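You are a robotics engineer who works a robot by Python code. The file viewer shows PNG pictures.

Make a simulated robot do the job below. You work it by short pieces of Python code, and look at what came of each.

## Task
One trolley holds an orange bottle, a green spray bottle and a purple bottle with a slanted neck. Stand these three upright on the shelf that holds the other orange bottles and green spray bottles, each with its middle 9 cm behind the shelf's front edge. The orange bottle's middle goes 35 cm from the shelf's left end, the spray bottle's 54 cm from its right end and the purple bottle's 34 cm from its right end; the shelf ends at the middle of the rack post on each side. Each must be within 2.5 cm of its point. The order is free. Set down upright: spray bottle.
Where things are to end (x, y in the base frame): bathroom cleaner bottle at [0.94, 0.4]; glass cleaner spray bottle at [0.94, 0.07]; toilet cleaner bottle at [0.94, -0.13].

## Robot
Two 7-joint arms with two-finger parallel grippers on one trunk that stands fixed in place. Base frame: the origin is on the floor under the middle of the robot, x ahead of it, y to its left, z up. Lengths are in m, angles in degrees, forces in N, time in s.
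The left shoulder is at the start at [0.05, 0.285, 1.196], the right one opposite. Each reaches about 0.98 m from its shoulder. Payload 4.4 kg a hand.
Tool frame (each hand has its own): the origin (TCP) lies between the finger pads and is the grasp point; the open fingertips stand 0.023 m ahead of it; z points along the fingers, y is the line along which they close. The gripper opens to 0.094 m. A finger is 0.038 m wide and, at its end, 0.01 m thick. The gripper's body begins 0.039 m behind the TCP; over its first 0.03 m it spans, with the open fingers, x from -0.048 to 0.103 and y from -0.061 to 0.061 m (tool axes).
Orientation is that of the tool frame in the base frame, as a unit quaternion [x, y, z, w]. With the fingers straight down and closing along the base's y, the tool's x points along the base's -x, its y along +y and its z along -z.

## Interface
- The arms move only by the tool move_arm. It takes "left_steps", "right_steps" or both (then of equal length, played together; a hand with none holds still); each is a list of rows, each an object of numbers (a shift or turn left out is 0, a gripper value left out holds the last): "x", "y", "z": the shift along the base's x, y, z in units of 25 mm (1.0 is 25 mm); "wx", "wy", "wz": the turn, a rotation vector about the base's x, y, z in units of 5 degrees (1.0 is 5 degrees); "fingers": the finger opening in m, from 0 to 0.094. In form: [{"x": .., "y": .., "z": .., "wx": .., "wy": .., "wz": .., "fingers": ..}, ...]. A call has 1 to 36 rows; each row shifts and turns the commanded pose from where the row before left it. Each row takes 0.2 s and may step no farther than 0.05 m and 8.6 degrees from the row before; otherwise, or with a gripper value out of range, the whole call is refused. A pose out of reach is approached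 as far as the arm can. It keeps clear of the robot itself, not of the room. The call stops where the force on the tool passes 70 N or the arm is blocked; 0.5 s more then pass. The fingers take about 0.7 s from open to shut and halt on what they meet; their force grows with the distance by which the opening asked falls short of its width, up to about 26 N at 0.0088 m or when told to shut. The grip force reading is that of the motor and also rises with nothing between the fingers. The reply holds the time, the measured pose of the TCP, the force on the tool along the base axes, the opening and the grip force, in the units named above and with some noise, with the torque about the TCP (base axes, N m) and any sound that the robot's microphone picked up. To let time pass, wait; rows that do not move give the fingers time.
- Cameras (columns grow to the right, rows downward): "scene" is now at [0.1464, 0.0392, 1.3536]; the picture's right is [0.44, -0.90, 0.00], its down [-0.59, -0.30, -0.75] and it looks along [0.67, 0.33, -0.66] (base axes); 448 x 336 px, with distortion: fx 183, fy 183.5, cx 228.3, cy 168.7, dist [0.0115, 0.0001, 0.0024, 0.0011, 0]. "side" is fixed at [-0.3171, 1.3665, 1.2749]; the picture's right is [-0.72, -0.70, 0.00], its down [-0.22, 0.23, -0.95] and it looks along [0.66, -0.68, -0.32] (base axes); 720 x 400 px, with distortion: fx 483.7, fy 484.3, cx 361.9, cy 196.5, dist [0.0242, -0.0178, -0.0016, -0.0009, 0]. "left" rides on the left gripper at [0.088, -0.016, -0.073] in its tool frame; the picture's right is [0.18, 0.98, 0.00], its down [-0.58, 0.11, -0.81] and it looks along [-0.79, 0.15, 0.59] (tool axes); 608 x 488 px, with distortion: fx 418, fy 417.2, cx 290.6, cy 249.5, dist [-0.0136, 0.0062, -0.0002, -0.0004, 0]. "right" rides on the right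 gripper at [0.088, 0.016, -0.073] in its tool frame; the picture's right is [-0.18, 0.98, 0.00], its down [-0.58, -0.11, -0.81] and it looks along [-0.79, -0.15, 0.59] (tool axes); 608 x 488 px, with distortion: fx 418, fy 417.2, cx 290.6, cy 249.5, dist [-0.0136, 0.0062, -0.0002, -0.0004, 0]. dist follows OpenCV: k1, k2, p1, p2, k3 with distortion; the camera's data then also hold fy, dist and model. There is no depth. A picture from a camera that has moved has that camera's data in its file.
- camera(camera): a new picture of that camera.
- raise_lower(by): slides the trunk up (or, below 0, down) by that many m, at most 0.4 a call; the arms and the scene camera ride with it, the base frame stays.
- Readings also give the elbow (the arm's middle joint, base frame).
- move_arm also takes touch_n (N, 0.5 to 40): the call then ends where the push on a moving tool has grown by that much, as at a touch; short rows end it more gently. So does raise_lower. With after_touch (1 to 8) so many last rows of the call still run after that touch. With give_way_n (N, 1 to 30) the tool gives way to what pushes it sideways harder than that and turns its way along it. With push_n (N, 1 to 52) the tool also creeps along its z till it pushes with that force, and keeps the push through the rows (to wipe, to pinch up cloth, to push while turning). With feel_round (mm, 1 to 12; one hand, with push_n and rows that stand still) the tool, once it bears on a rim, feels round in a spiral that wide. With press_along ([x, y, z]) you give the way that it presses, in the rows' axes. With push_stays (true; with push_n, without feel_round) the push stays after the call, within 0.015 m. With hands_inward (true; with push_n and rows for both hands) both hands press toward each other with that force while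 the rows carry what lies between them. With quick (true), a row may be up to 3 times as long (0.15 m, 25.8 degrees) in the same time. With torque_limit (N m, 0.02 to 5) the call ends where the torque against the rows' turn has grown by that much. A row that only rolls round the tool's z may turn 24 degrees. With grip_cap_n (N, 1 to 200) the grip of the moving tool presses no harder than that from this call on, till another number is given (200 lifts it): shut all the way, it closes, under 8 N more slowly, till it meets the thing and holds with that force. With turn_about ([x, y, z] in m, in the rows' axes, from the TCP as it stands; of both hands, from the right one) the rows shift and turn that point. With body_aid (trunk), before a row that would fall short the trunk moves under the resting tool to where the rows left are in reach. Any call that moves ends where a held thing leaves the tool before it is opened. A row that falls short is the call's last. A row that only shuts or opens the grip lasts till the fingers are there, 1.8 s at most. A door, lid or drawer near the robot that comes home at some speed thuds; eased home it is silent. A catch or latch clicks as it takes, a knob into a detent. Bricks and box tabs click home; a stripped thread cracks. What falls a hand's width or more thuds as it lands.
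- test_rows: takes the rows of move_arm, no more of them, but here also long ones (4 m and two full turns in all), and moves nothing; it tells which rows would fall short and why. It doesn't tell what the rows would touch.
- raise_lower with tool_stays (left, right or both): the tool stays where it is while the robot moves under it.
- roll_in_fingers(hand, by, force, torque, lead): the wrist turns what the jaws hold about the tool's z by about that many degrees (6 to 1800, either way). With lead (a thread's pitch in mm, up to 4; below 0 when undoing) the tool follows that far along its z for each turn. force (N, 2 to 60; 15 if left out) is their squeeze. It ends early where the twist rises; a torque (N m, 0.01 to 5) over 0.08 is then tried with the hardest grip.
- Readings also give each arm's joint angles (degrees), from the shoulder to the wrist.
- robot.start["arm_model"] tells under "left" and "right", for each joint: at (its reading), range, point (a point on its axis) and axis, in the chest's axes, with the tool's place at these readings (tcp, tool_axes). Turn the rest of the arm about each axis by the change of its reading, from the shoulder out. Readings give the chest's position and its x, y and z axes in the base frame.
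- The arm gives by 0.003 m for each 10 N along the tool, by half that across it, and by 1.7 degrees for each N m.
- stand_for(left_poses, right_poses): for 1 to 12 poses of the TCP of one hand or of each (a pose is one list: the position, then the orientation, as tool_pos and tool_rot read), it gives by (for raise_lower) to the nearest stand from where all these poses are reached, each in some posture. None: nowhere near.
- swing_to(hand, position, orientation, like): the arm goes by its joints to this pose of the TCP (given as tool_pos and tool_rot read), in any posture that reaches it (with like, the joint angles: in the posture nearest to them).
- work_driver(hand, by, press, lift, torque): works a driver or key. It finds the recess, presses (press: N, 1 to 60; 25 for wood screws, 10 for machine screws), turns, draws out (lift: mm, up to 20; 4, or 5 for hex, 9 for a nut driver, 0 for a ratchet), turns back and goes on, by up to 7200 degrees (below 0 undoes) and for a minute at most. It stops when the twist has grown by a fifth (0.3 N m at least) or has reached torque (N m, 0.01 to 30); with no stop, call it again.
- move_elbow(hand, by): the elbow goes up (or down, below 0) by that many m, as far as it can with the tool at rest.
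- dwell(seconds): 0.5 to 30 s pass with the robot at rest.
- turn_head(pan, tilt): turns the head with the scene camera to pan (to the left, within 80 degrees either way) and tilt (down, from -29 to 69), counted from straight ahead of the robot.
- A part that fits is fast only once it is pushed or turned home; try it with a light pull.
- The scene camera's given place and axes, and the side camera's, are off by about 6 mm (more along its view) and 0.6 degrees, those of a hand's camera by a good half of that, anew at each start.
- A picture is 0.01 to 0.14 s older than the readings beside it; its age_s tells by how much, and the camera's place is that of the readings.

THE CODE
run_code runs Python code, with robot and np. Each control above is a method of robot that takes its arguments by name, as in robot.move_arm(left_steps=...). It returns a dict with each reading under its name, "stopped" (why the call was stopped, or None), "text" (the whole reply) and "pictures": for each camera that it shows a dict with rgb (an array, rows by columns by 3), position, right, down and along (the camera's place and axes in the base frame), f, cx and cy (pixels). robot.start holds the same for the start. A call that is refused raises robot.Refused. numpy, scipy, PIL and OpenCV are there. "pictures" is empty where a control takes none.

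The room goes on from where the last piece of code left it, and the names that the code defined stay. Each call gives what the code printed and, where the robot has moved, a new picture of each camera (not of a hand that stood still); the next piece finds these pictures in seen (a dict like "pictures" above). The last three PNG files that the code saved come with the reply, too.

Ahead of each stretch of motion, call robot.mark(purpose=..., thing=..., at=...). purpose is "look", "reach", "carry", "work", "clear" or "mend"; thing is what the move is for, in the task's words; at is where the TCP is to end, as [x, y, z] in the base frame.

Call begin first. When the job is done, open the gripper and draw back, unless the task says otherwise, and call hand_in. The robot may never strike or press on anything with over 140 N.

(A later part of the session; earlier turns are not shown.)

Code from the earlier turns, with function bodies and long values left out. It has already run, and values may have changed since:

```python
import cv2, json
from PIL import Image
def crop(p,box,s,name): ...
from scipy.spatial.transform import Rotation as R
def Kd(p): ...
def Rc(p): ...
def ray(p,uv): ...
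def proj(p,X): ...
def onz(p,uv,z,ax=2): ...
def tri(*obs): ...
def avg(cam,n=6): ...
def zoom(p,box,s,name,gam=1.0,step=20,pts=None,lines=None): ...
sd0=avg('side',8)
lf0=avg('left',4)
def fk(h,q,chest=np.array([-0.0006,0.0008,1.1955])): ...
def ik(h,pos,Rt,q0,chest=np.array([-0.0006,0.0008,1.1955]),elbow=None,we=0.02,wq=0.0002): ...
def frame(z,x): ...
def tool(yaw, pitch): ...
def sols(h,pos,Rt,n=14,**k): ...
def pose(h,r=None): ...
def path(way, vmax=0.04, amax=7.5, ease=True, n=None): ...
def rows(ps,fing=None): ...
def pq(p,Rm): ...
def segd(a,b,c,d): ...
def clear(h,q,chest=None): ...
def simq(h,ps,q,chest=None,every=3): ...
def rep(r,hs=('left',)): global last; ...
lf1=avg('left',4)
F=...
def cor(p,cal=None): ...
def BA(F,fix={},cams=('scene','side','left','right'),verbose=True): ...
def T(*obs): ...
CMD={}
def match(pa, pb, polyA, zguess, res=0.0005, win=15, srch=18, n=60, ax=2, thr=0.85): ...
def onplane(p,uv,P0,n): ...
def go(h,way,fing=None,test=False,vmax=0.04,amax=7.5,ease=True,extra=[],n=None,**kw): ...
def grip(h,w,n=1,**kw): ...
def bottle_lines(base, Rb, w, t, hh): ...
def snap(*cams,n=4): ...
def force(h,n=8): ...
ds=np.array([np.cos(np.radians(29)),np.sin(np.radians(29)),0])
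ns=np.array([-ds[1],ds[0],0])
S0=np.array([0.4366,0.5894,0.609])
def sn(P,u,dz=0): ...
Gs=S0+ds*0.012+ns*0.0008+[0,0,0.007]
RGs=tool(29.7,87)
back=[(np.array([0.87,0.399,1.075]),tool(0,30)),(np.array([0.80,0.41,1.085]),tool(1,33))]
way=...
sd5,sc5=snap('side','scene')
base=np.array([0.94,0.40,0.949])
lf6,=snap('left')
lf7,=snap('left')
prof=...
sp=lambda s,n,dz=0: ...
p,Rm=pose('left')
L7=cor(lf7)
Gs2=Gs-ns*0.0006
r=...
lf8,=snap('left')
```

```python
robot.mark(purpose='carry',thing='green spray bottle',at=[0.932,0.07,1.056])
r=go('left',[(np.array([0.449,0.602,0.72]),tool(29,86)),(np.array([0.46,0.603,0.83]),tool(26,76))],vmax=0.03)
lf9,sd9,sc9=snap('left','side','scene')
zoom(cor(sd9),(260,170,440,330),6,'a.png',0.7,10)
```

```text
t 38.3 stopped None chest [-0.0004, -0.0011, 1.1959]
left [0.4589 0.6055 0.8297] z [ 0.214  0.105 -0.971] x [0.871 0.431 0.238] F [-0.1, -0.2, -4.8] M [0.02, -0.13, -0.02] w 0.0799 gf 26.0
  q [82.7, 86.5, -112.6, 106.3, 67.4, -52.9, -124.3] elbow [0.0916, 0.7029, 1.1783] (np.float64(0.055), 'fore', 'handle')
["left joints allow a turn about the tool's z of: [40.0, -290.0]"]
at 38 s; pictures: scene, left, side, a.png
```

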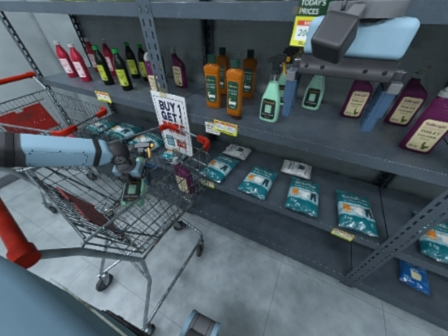

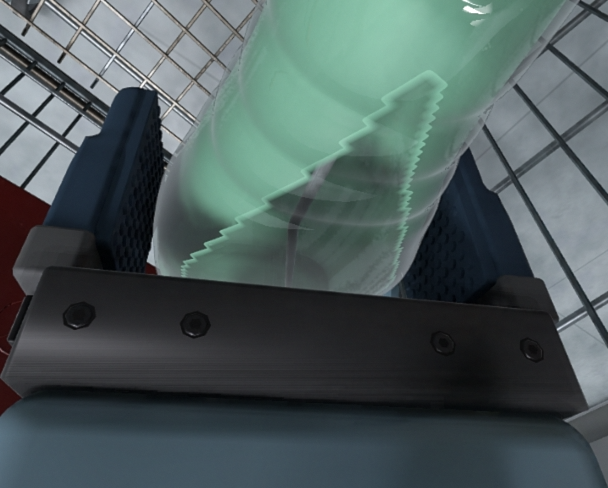

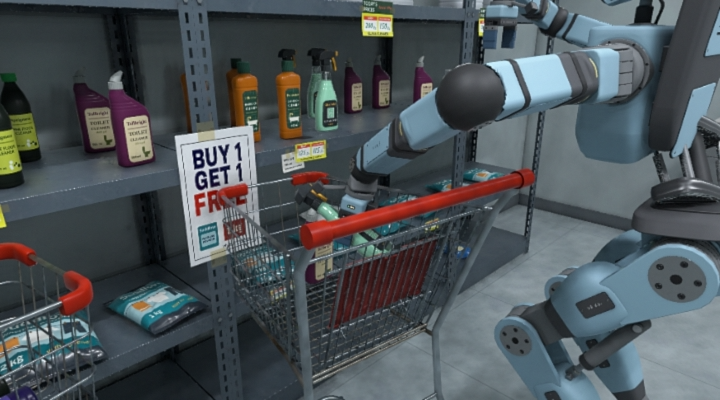

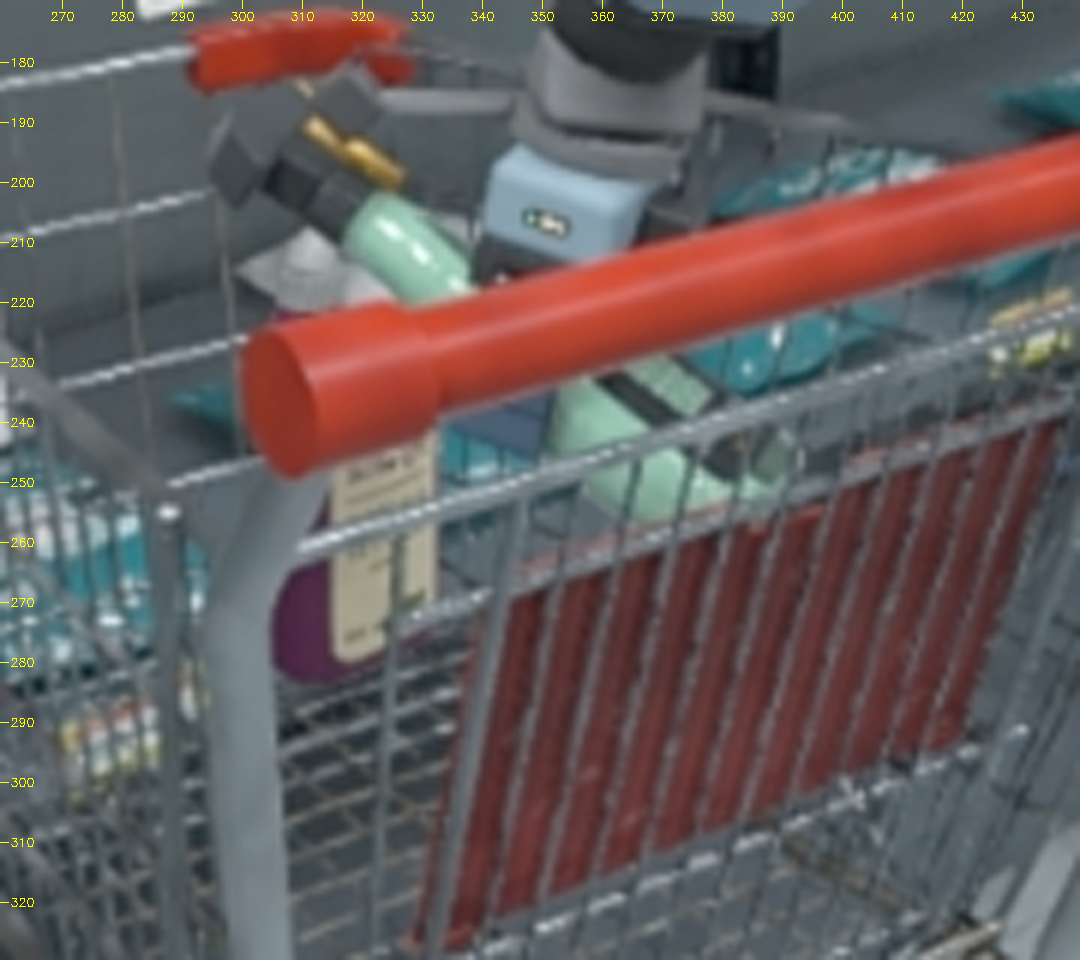

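```python
way=[(np.array([0.51,0.56,0.99]),tool(16,54)),(np.array([0.61,0.37,1.08]),tool(3,30)),(np.array([0.69,0.16,1.08]),tool(0,22)),(np.array([0.775,0.07,1.078]),tool(0,20))]
go('left',way,test=3,vmax=0.035,amax=6)
r=go('left',way,vmax=0.035,amax=6)
lf10,sd10,sc10=snap('left','side','scene',n=6)
p,Rm=pose('left');piv=p+Rm@[-0.017,0,0.008];base=piv-[0,0,0.09]
zoom(cor(sd10),(345,20,445,135),9,'a.png',0.7,5,lines=bottle_lines(base,tool(0,0),0.088,0.05,0.27))
zoom(cor(sc10),(255,35,355,160),9,'b.png',0.7,5,lines=bottle_lines(base,tool(0,0),0.088,0.05,0.27))
```

```text
24 every row is in reach
0 [0.46 0.6  0.83] [  83.   86. -113.  106.   67.  -53. -124.] elb [0.09 0.7  1.18] 0.0 0.0 (np.float64(0.055), 'fore', 'handle')
3 [0.48 0.59 0.91] [  87.   90. -108.  113.   62.  -56. -126.] elb [0.06 0.7  1.19] 0.0 0.0 (np.float64(0.073), 'fore', 'handle')
6 [0.51 0.56 0.99] [  92.   91. -103.  119.   55.  -56. -124.] elb [0.06 0.7  1.19] 0.0 0.0 (np.float64(0.096), 'fore', 'handle')
9 [0.55 0.49 1.04] [  94.   85. -101.  122.   47.  -56. -117.] elb [0.11 0.7  1.2 ] 0.0 0.0 (np.float64(0.112), 'up', 'handle')
12 [0.6  0.4  1.08] [  94.   73.  -99.  123.   34.  -58. -106.] elb [0.19 0.68 1.2 ] 0.0 0.0 (np.float64(0.111), 'up', 'handle')
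15 [0.64 0.3  1.08] [ 91.  59. -98. 120.  25. -63. -97.] elb [0.28 0.63 1.2 ] 0.0 0.0 (np.float64(0.114), 'up', 'handle')
18 [0.67 0.2  1.08] [ 90.  45. -97. 114.  20. -69. -92.] elb [0.36 0.57 1.19] 0.0 0.0 (np.float64(0.122), 'up', 'handle')
21 [0.72 0.12 1.08] [ 89.  32. -96. 102.  18. -69. -91.] elb [0.42 0.49 1.18] 0.0 0.0 (np.float64(0.134), 'up', 'handle')
24 [0.78 0.07 1.08] [ 88.  22. -96.  89.  17. -66. -92.] elb [0.45 0.43 1.18] 0.0 0.0 (np.float64(0.143), 'up', 'handle')
t 43.6 stopped None chest [0.0003, 0.0013, 1.1964]
left [0.775  0.0698 1.0785] z [ 0.934  0.001 -0.357] x [0.357 0.004 0.934] F [0.2, -0.3, -5.0] M [0.01, 0.01, 0.01] w 0.0799 gf 25.6
  q [90.6, 22.0, -99.1, 88.5, 19.9, -64.8, -89.7] elbow [0.4464, 0.4264, 1.1971] (np.float64(0.147), 'up', 'handle')
["left joints allow a turn about the tool's z of: [120.0, -270.0]"]
at 44 s; pictures: scene, left, side, a.png, b.png
```

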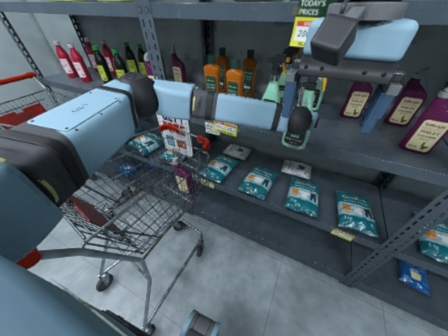

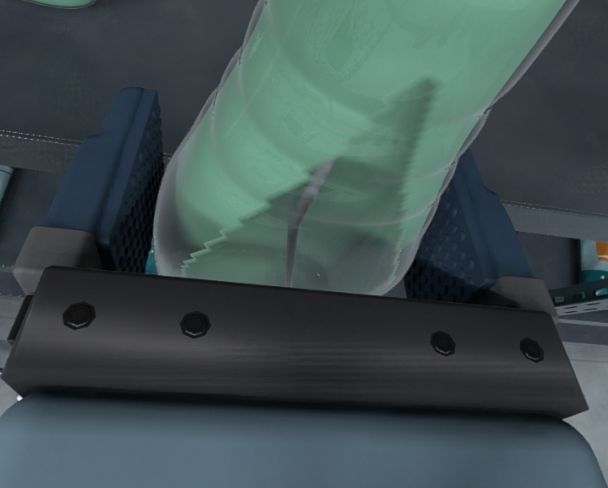

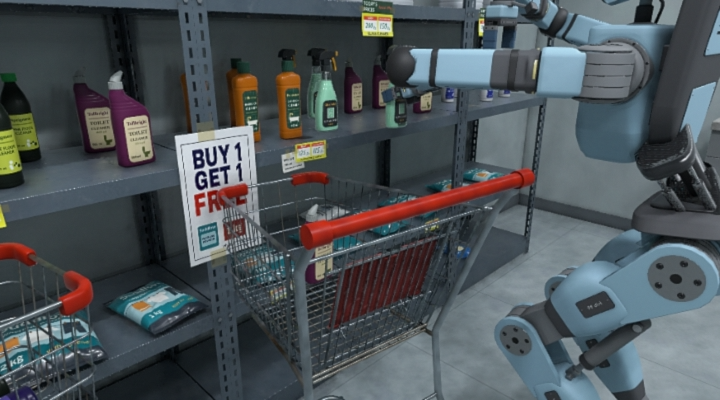

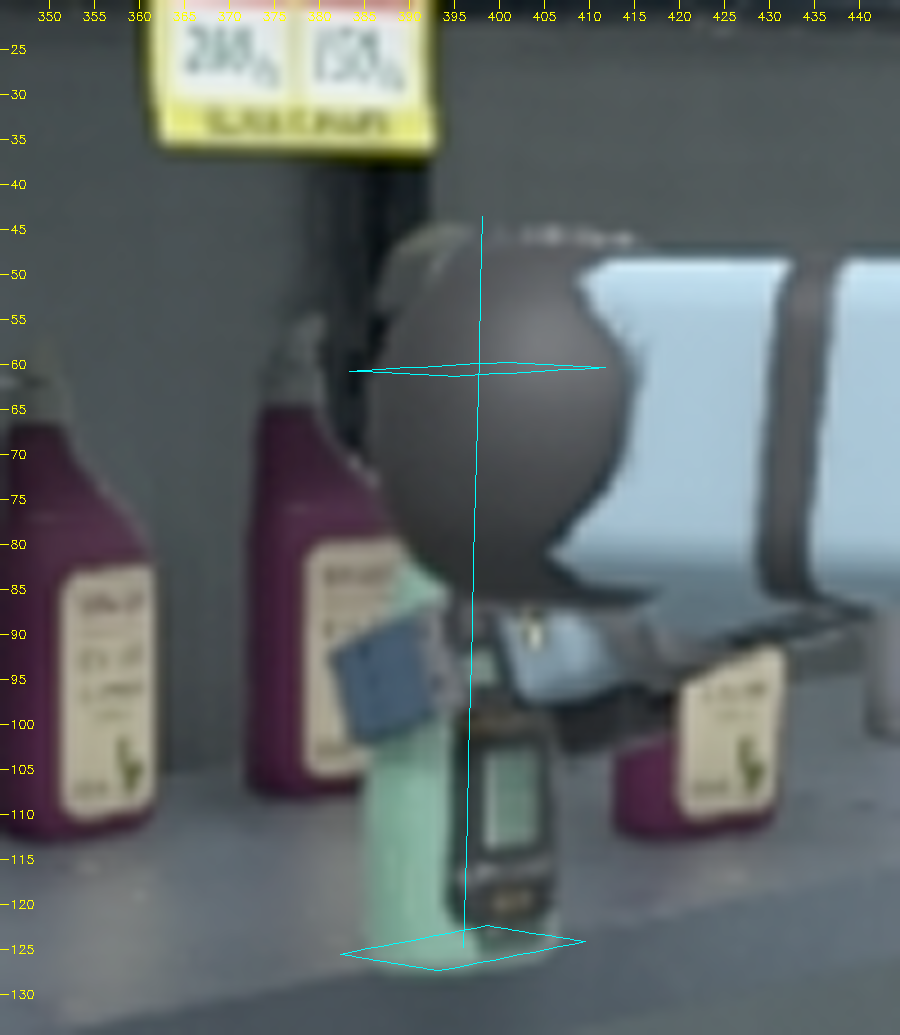

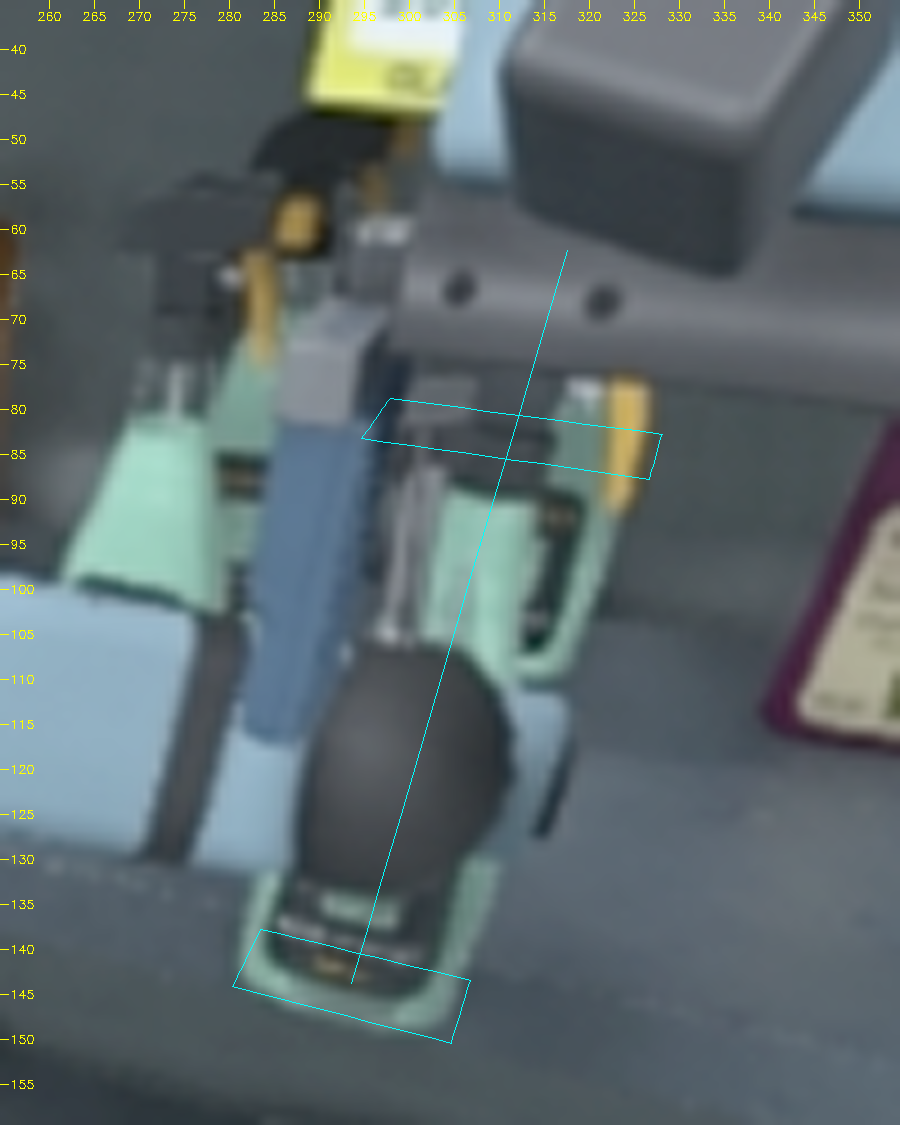

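```python
def tframe(pic,r_pose):
    p,Rm=r_pose;c=cor(pic);q=dict(c);q['position']=Rm.T@(c['position']-p)
    for k in('right','down','along'):q[k]=Rm.T@c[k]
    return q
LT=tframe(lf10,pose('left'))
prof2=np.array([(-0.095,.043,.024),(-0.06,.044,.025),(-0.035,.044,.025),(-0.0165,.0425,.025),(0,.040,.024),(0.024,.034,.0225),(0.045,.027,.020),(0.074,.020,.017),(0.105,.015,.015)])
def sil(th,dz=0.008,dx=0):
    Rb=R.from_rotvec([0,np.radians(th),0]).as_matrix();piv=np.array([-0.017,0,0.008]);L=[]
    for s in np.arange(-0.03,0.09,0.006):
        w=np.interp(s,prof2[:,0],prof2[:,1]);t=np.interp(s,prof2[:,0],prof2[:,2]);a=np.linspace(0,2*np.pi,24)
        P=np.c_[np.full(24,s-0.012+dx),w*np.sign(np.cos(a))*np.abs(np.cos(a))**.85,dz+t*np.sign(np.sin(a))*np.abs(np.sin(a))**.85]
        L.append((P-piv)@Rb.T+piv)
    return L
ims=[]
for pic,th in[(lf8,0),(lf10,14),(lf10,18),(lf10,22)]:
    im=(255*(pic['rgb'][:320]/255.)**0.7).astype(np.uint8).copy();mask=np.zeros(im.shape[:2],np.uint8);Ls=sil(th)
    for a,b in zip(Ls[:-1],Ls[1:]): cv2.fillConvexPoly(mask,cv2.convexHull(proj(LT,np.r_[a,b]).astype(np.int32)),255)
    cv2.drawContours(im,cv2.findContours(mask,cv2.RETR_EXTERNAL,cv2.CHAIN_APPROX_NONE)[0],-1,(255,0,0),1);cv2.putText(im,str(th),(10,30),0,1,(255,255,0),2);ims.append(im)
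Image.fromarray(cv2.resize(np.vstack([np.hstack(ims[:2]),np.hstack(ims[2:])]),None,fx=1.3,fy=1.3)).save('a.png')
# earlier side view while the bottle was still slanted in the basket
SD=cor(sd9);P0=np.array([0.4589,0.6055,0.8297]);n9=np.cross([0.214,0.105,-0.971],[0.871,0.431,0.238])
A=onplane(SD,(320.5,207),P0,n9);B=onplane(SD,(305,195.5),P0,n9);R9=frame([0.214,0.105,-0.971],[0.871,0.431,0.238])
for X in(A,B):
    t=R9.T@(X-P0);print(t,np.degrees(np.arctan2(0.008-t[2],t[0]+0.017)))
print('tag right end',onz(cor(sd10),(392.5,36),0.846,0))
```

```text
[ 0.085   0.     -0.0241] 17.452945441504962
[ 0.1299 -0.     -0.039 ] 17.733281368196963
tag right end [0.846  0.0187 1.2628]
at 44 s; pictures: a.png
```

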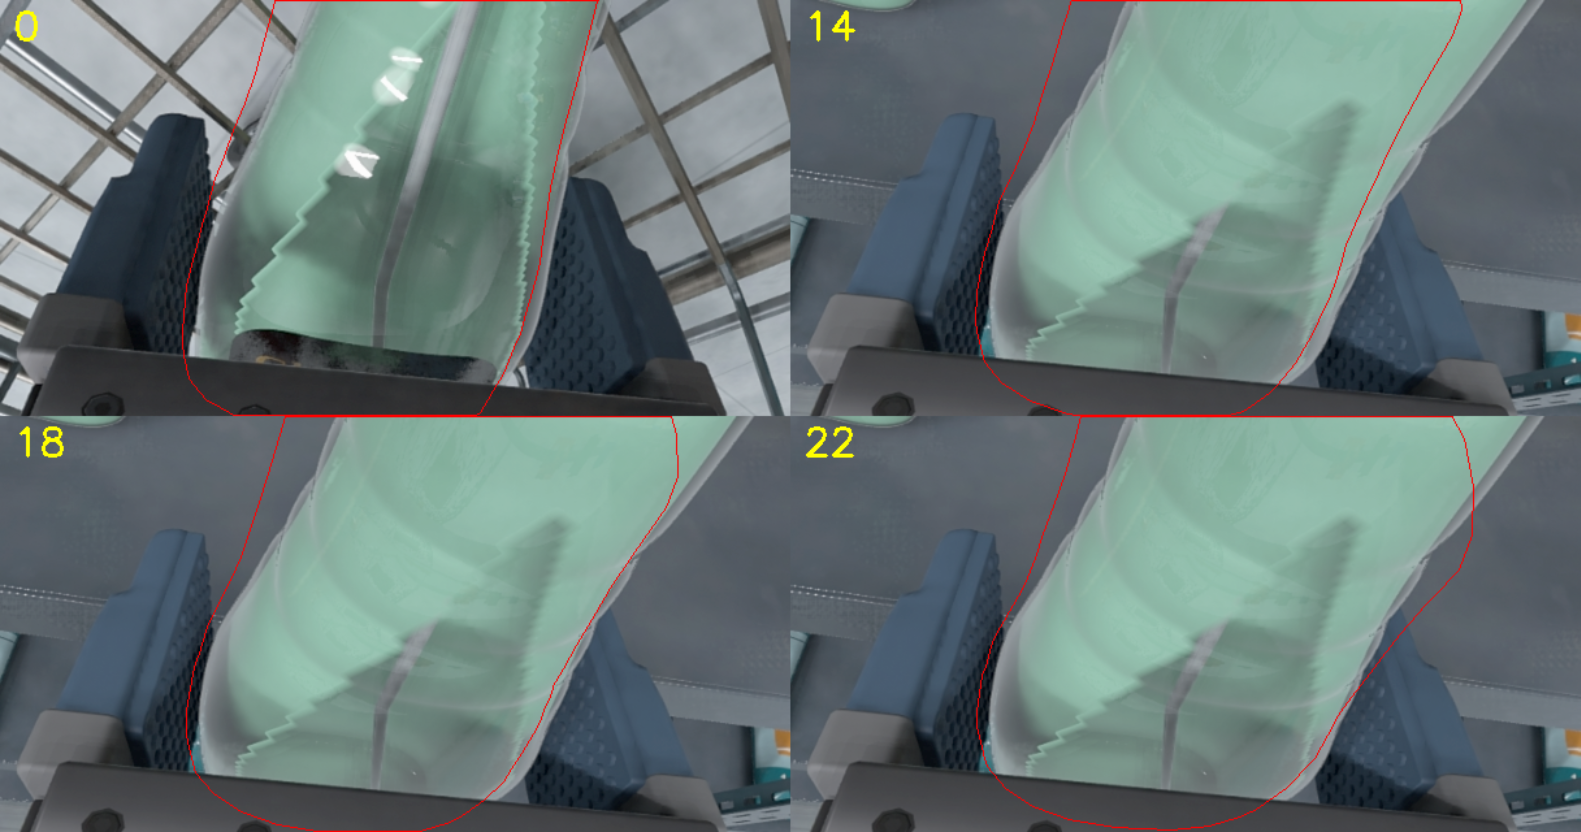

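```python
RS=R.from_rotvec([np.radians(-0.8),0,0]).as_matrix()@tool(0,16.3)
r=go('left',[(np.array([0.86,0.071,1.077]),tool(0,17)),(np.array([0.937,0.072,1.073]),RS)],vmax=0.03,amax=5)
lf11,sd11,sc11=snap('left','side','scene',n=6)
p,Rm=pose('left');piv=p+Rm@[-0.017,0.002,0.008];base=piv-[0,0,0.09];print(base)
zoom(cor(sd11),(310,20,410,135),9,'a.png',0.6,5,lines=bottle_lines(base,tool(0,0),0.088,0.05,0.27))
zoom(cor(sc11),(255,35,355,160),9,'b.png',0.6,5,lines=bottle_lines(base,tool(0,0),0.088,0.05,0.27))
```

```text
t 45.9 stopped None chest [0.0004, 0.0013, 1.1964]
left [0.9386 0.0741 1.0708] z [ 0.956 -0.004 -0.294] x [0.294 0.015 0.956] F [0.5, 0.3, -5.2] M [0.02, 0.03, 0.04] w 0.0799 gf 25.8
  q [87.1, 7.1, -97.5, 47.5, 20.3, -40.3, -97.2] elbow [0.4731, 0.3186, 1.1753] (np.float64(0.156), 'up', 'handle')
["left joints allow a turn about the tool's z of: [100.0, -310.0]"]
[0.9413 0.0718 0.9622]
at 46 s; pictures: scene, left, side, a.png, b.png
```

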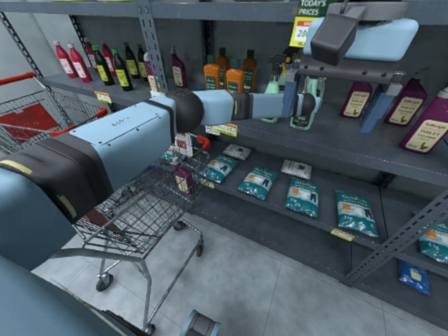

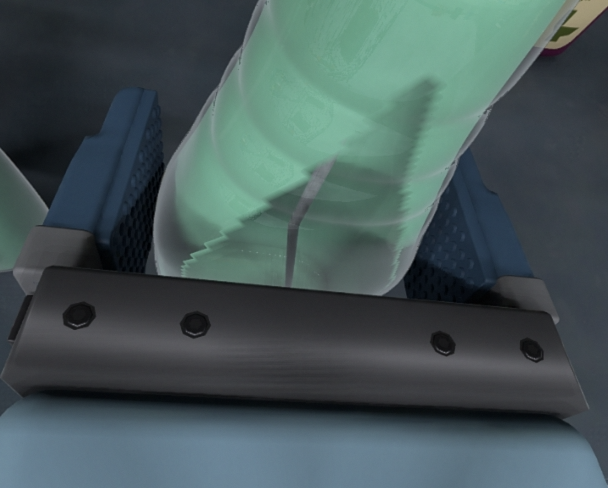

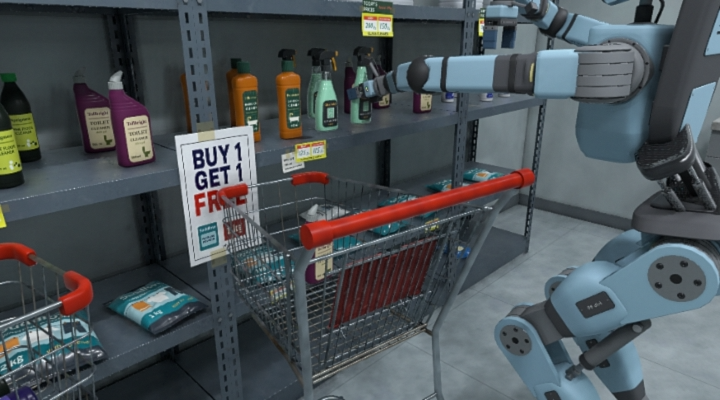

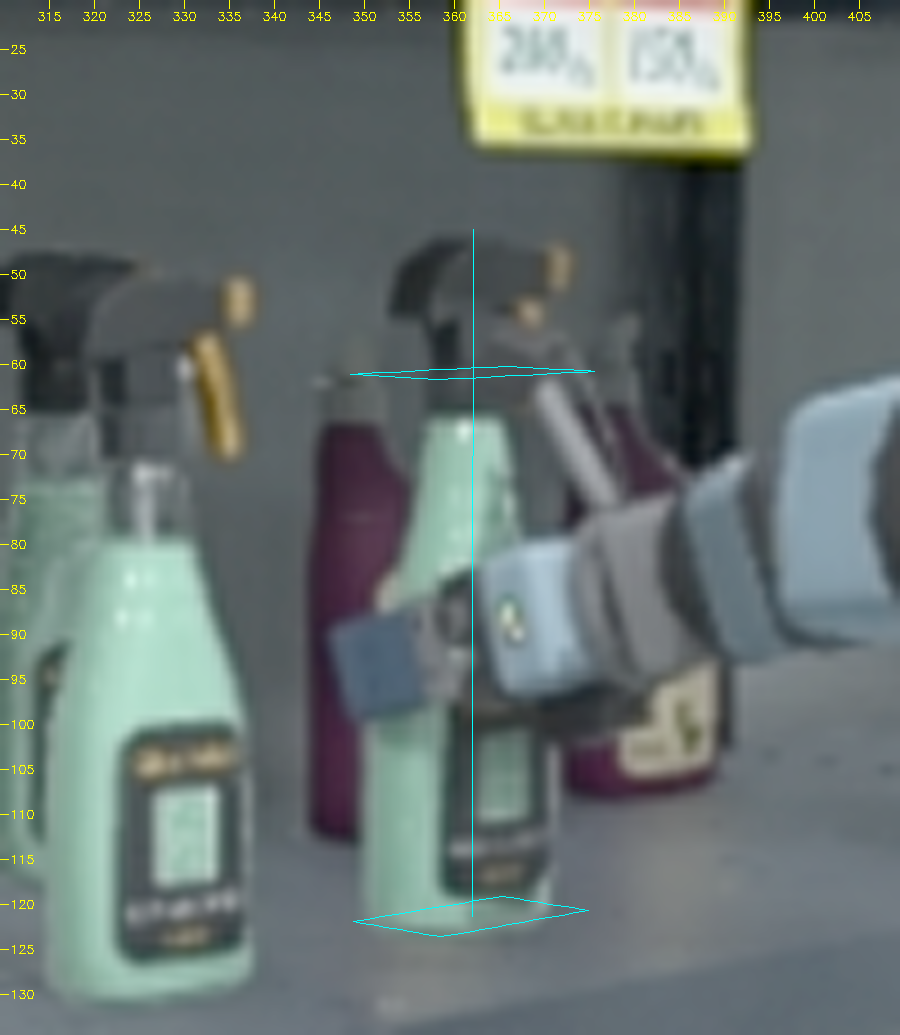

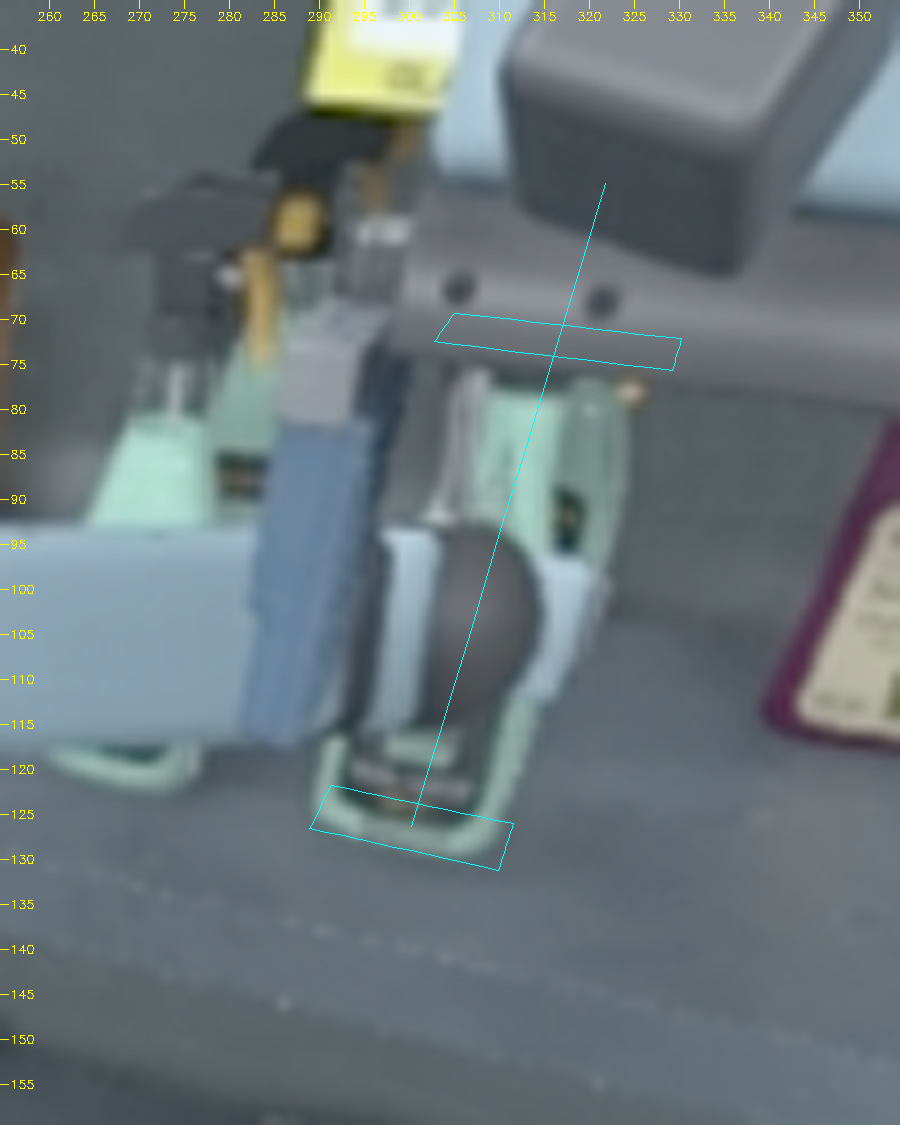

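```python
r=robot.move_arm(left_steps=[{'x':-0.08,'y':-0.08,'z':-0.12},{'x':-0.04,'y':-0.04,'z':-0.14}]+[{'z':-0.14}]*5+[{'z':-0.08},{},{}],touch_n=4,after_touch=3);rep(r)
sd12,=snap('side')
zoom(cor(sd12),(310,20,410,135),7,'a.png',0.6,5,lines=bottle_lines(np.array([0.94,0.07,0.952]),tool(0,0),0.088,0.05,0.27))
```

```text
t 48.2 stopped None chest [-0.0002, 0.0012, 1.1965]
left [0.935  0.07   1.0616] z [ 0.957  0.    -0.29 ] x [0.29  0.017 0.957] F [0.7, 0.0, 1.5] M [-0.1, 0.08, 0.01] w 0.0799 gf 26.2
  q [86.2, 6.9, -97.5, 47.9, 18.5, -40.6, -95.7] elbow [0.4667, 0.3151, 1.1651] (np.float64(0.155), 'up', 'handle')
["left joints allow a turn about the tool's z of: [110.0, -300.0]", 'a touch in row 6; it went on from row 8']
at 48 s; pictures: scene, left, side, a.png
```

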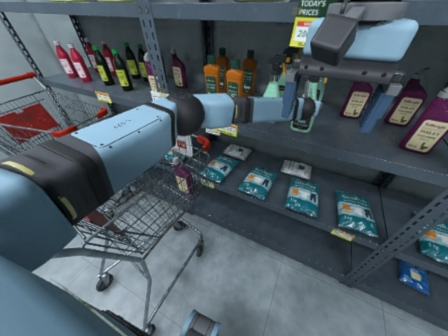

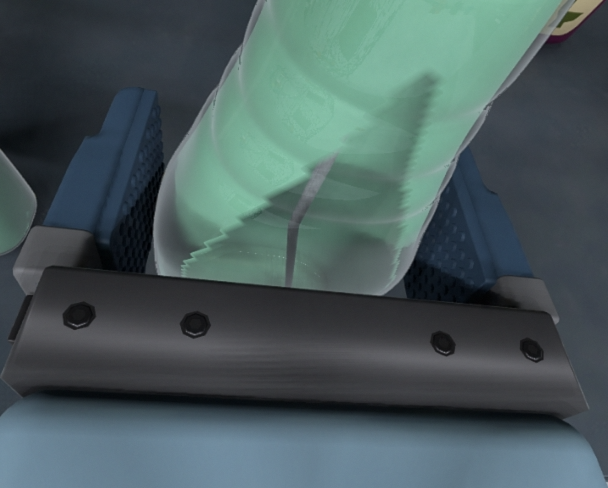

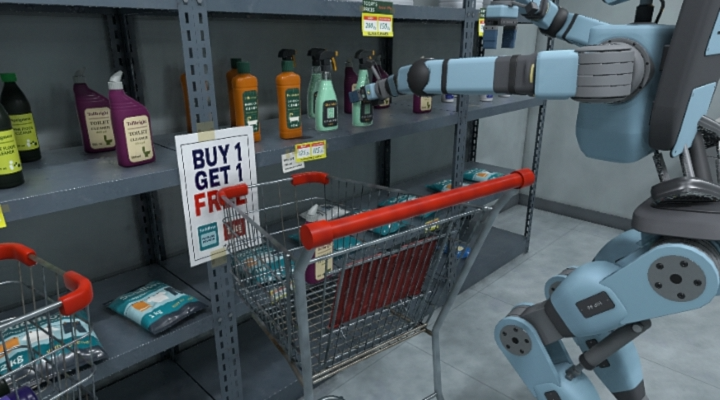

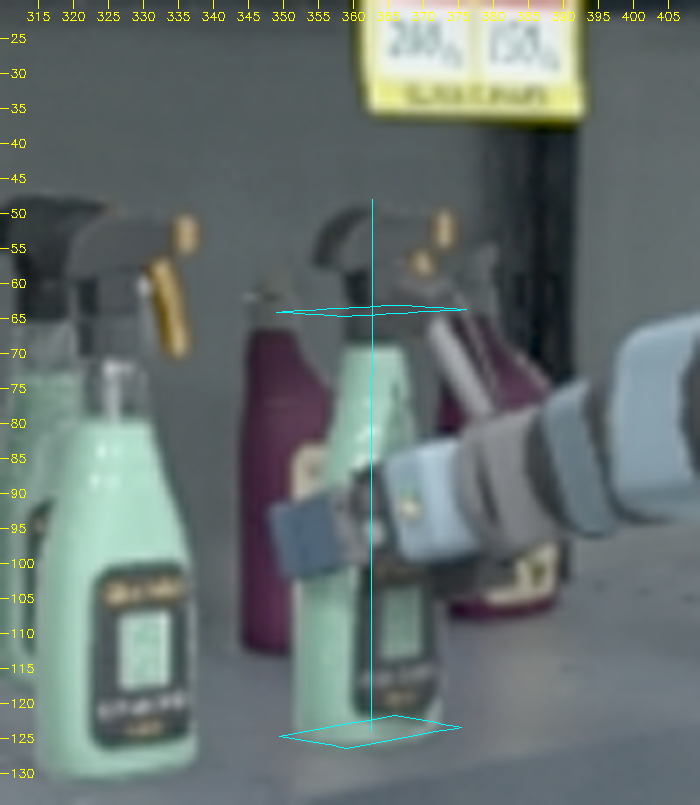

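```python
robot.mark(purpose='clear',thing='green spray bottle',at=[0.80,0.085,1.10])
r=robot.move_arm(left_steps=[{'fingers':0.085},{'fingers':0.091},{'fingers':0.094}]);rep(r)
p,Rm=pose('left');CMD['left']=(p,Rm)
r=go('left',[(p-Rm[:,2]*0.065,Rm),(np.array([0.80,0.085,1.10]),tool(0,19))],vmax=0.035)
lf13,sd13,sc13=snap('left','side','scene',n=6)
zoom(cor(sd13),(310,20,410,135),7,'a.png',0.6,5,lines=bottle_lines(np.array([0.94,0.07,0.952]),tool(0,0),0.088,0.05,0.27))
zoom(lf0,(275,0,365,125),9,'b.png',0.6,10)
zoom(lf1,(440,0,608,110),7,'c.png',0.6,10)
```

```text
t 50.5 stopped None chest [-0.0001, -0.0006, 1.1966]
left [0.9353 0.0701 1.0617] z [ 0.956 -0.005 -0.292] x [0.292 0.016 0.956] F [0.4, 0.3, -0.7] M [0.01, -0.01, 0.0] w 0.094 gf 0.1
  q [86.2, 6.8, -97.4, 47.7, 18.9, -40.5, -96.0] elbow [0.4679, 0.314, 1.1648] (np.float64(0.156), 'up', 'handle')
["left joints allow a turn about the tool's z of: [110.0, -300.0]"]
t 52.3 stopped None chest [0.0007, 0.0011, 1.1922]
left [0.799  0.0818 1.097 ] z [ 0.947  0.    -0.322] x [0.322 0.    0.947] F [0.7, 0.2, 0.1] M [-0.03, 0.03, 0.02] w 0.094 gf 0.0
  q [90.8, 22.4, -97.2, 85.1, 18.9, -61.9, -92.2] elbow [0.4457, 0.4289, 1.198] (np.float64(0.143), 'up', 'handle')
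["left joints allow a turn about the tool's z of: [120.0, -270.0]"]
at 52 s; pictures: scene, left, side, a.png, b.png, c.png
```

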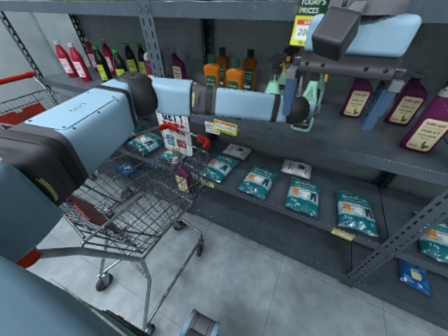

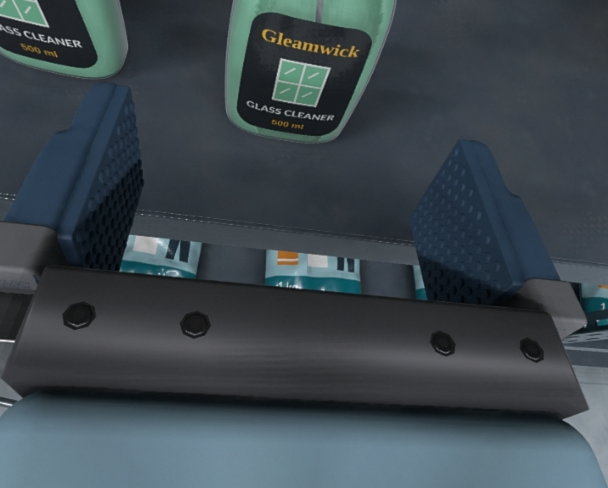

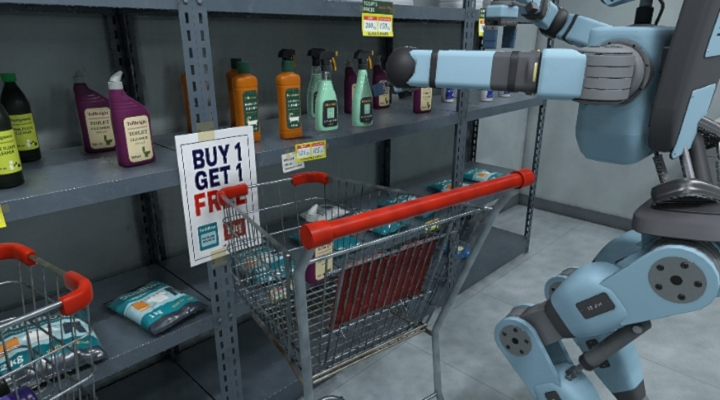

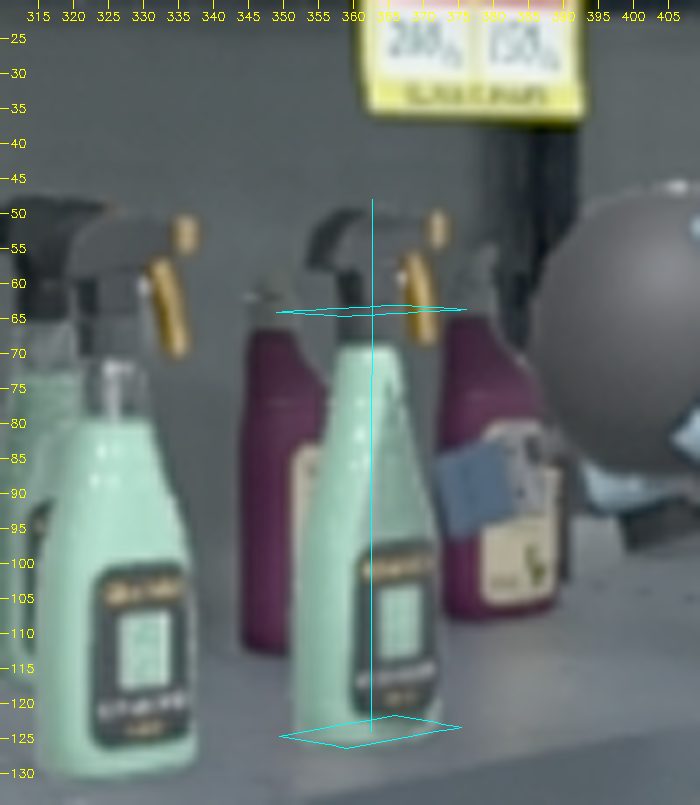

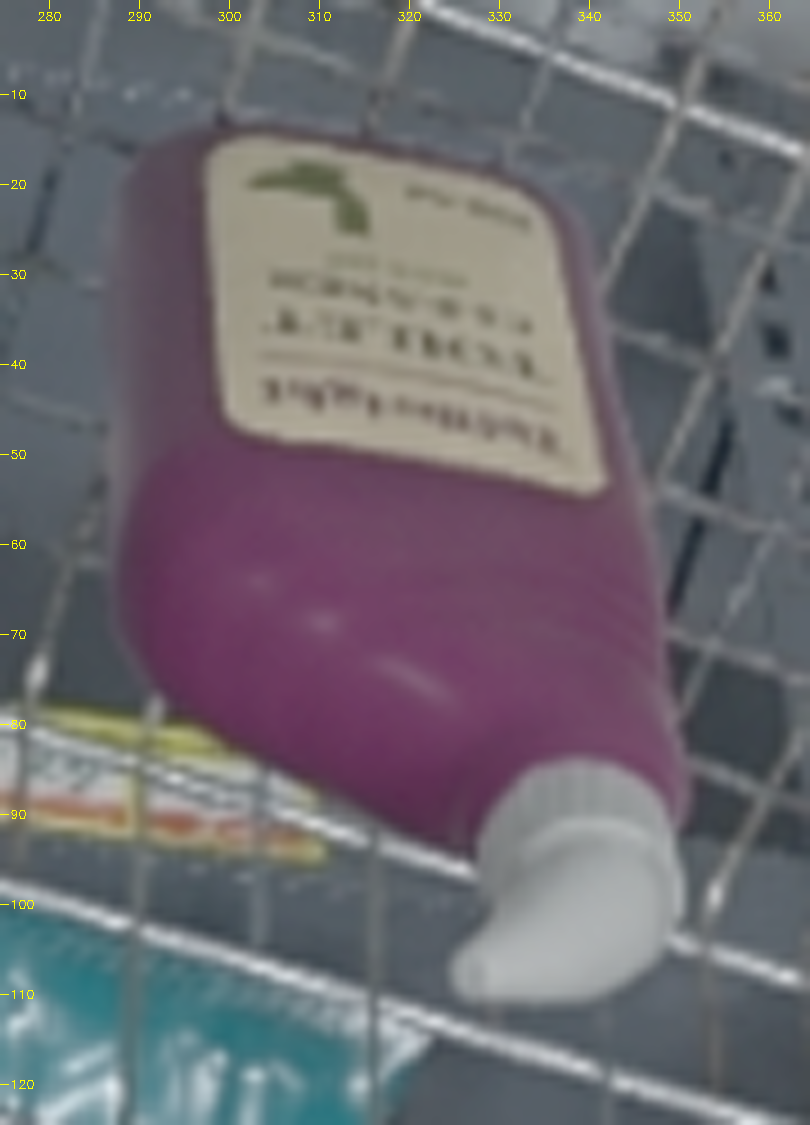

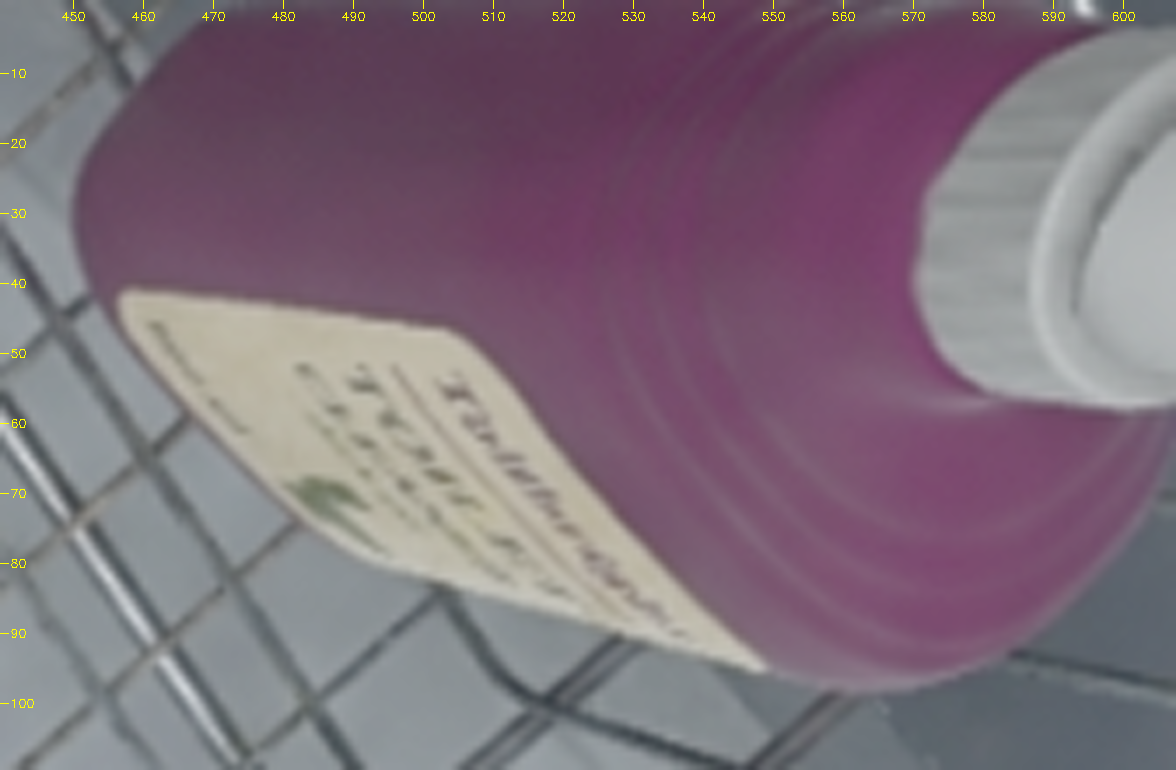

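```python
L13=cor(lf13)
print('spray window',T((lf13,(301.5,82)),(sd13,(366.5,108))),'base front',onz(L13,(283,140),0.953),'edge',onz(L13,(300,235),0.951),onz(L13,(140,212),0.951))
print('neighbour spray',onz(L13,(50,72),0.953))
PP={'lineL':[(lf0,(336.5,45)),(lf1,(495,52))],'lineR':[(lf0,(303,39)),(lf1,(529,88))],'TL':[(lf0,(341,54)),(lf1,(505,47.5))],'TR':[(lf0,(301,47)),(lf1,(548,95))],
 'BL':[(lf0,(334,21.5)),(lf1,(457,42)),(sd0,(316,279))],'leaf':[(lf0,(310,19.5)),(lf1,(485.5,70.5))],'T':[(lf0,(334,40)),(lf1,(491,54))],'tip':[(lf0,(326,108)),(sd0,(316,204.5))]}
for k,v in PP.items():print(k,T(*v))
L0=cor(lf0);L=cor(lf1)
for z in (0.775,0.785,0.795):
    print(z,'collar top lf0',onz(L0,(339.3,100),z),'lf1 rim',[onz(L,u,z)[:2] for u in[(587,38),(600,57.5),(604,8)]])
zoom(sc13,(400,60,448,160),9,'a.png',0.6,5)
zoom(sd0,(100,60,170,175),9,'b.png',0.7,5)
```

```text
spray window (array([0.9201, 0.0681, 1.0124]), [0.0014, 0.0014]) base front [0.9175 0.0684 0.953 ] edge [0.8498 0.0526 0.951 ] [0.8531 0.1542 0.951 ]
neighbour spray [0.9431 0.2256 0.953 ]
lineL (array([0.633 , 0.566 , 0.6877]), [0.0002, 0.0002])
lineR (array([0.6342, 0.5146, 0.686 ]), [0.0003, 0.0003])
TL (array([0.634 , 0.5717, 0.7094]), [0.0003, 0.0003])
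TR (array([0.6333, 0.5109, 0.7119]), [0.0004, 0.0004])
BL (array([0.6374, 0.569 , 0.6081]), [0.0018, 0.0012, 0.0011])
leaf (array([0.6364, 0.5276, 0.6166]), [0.0003, 0.0003])
T (array([0.6327, 0.5625, 0.6759]), [0.0004, 0.0004])
tip (array([0.6525, 0.5477, 0.8247]), [0.0011, 0.0011])
0.775 collar top lf0 [0.6681 0.5739 0.775 ] lf1 rim [array([0.6524, 0.5604]), array([0.6512, 0.5417]), array([0.6703, 0.5667])]
0.785 collar top lf0 [0.6617 0.5714 0.785 ] lf1 rim [array([0.6478, 0.5665]), array([0.6466, 0.5484]), array([0.6651, 0.5726])]
0.795 collar top lf0 [0.6552 0.5688 0.795 ] lf1 rim [array([0.6431, 0.5726]), array([0.6421, 0.5552]), array([0.6599, 0.5785])]
at 52 s; pictures: a.png, b.png
```

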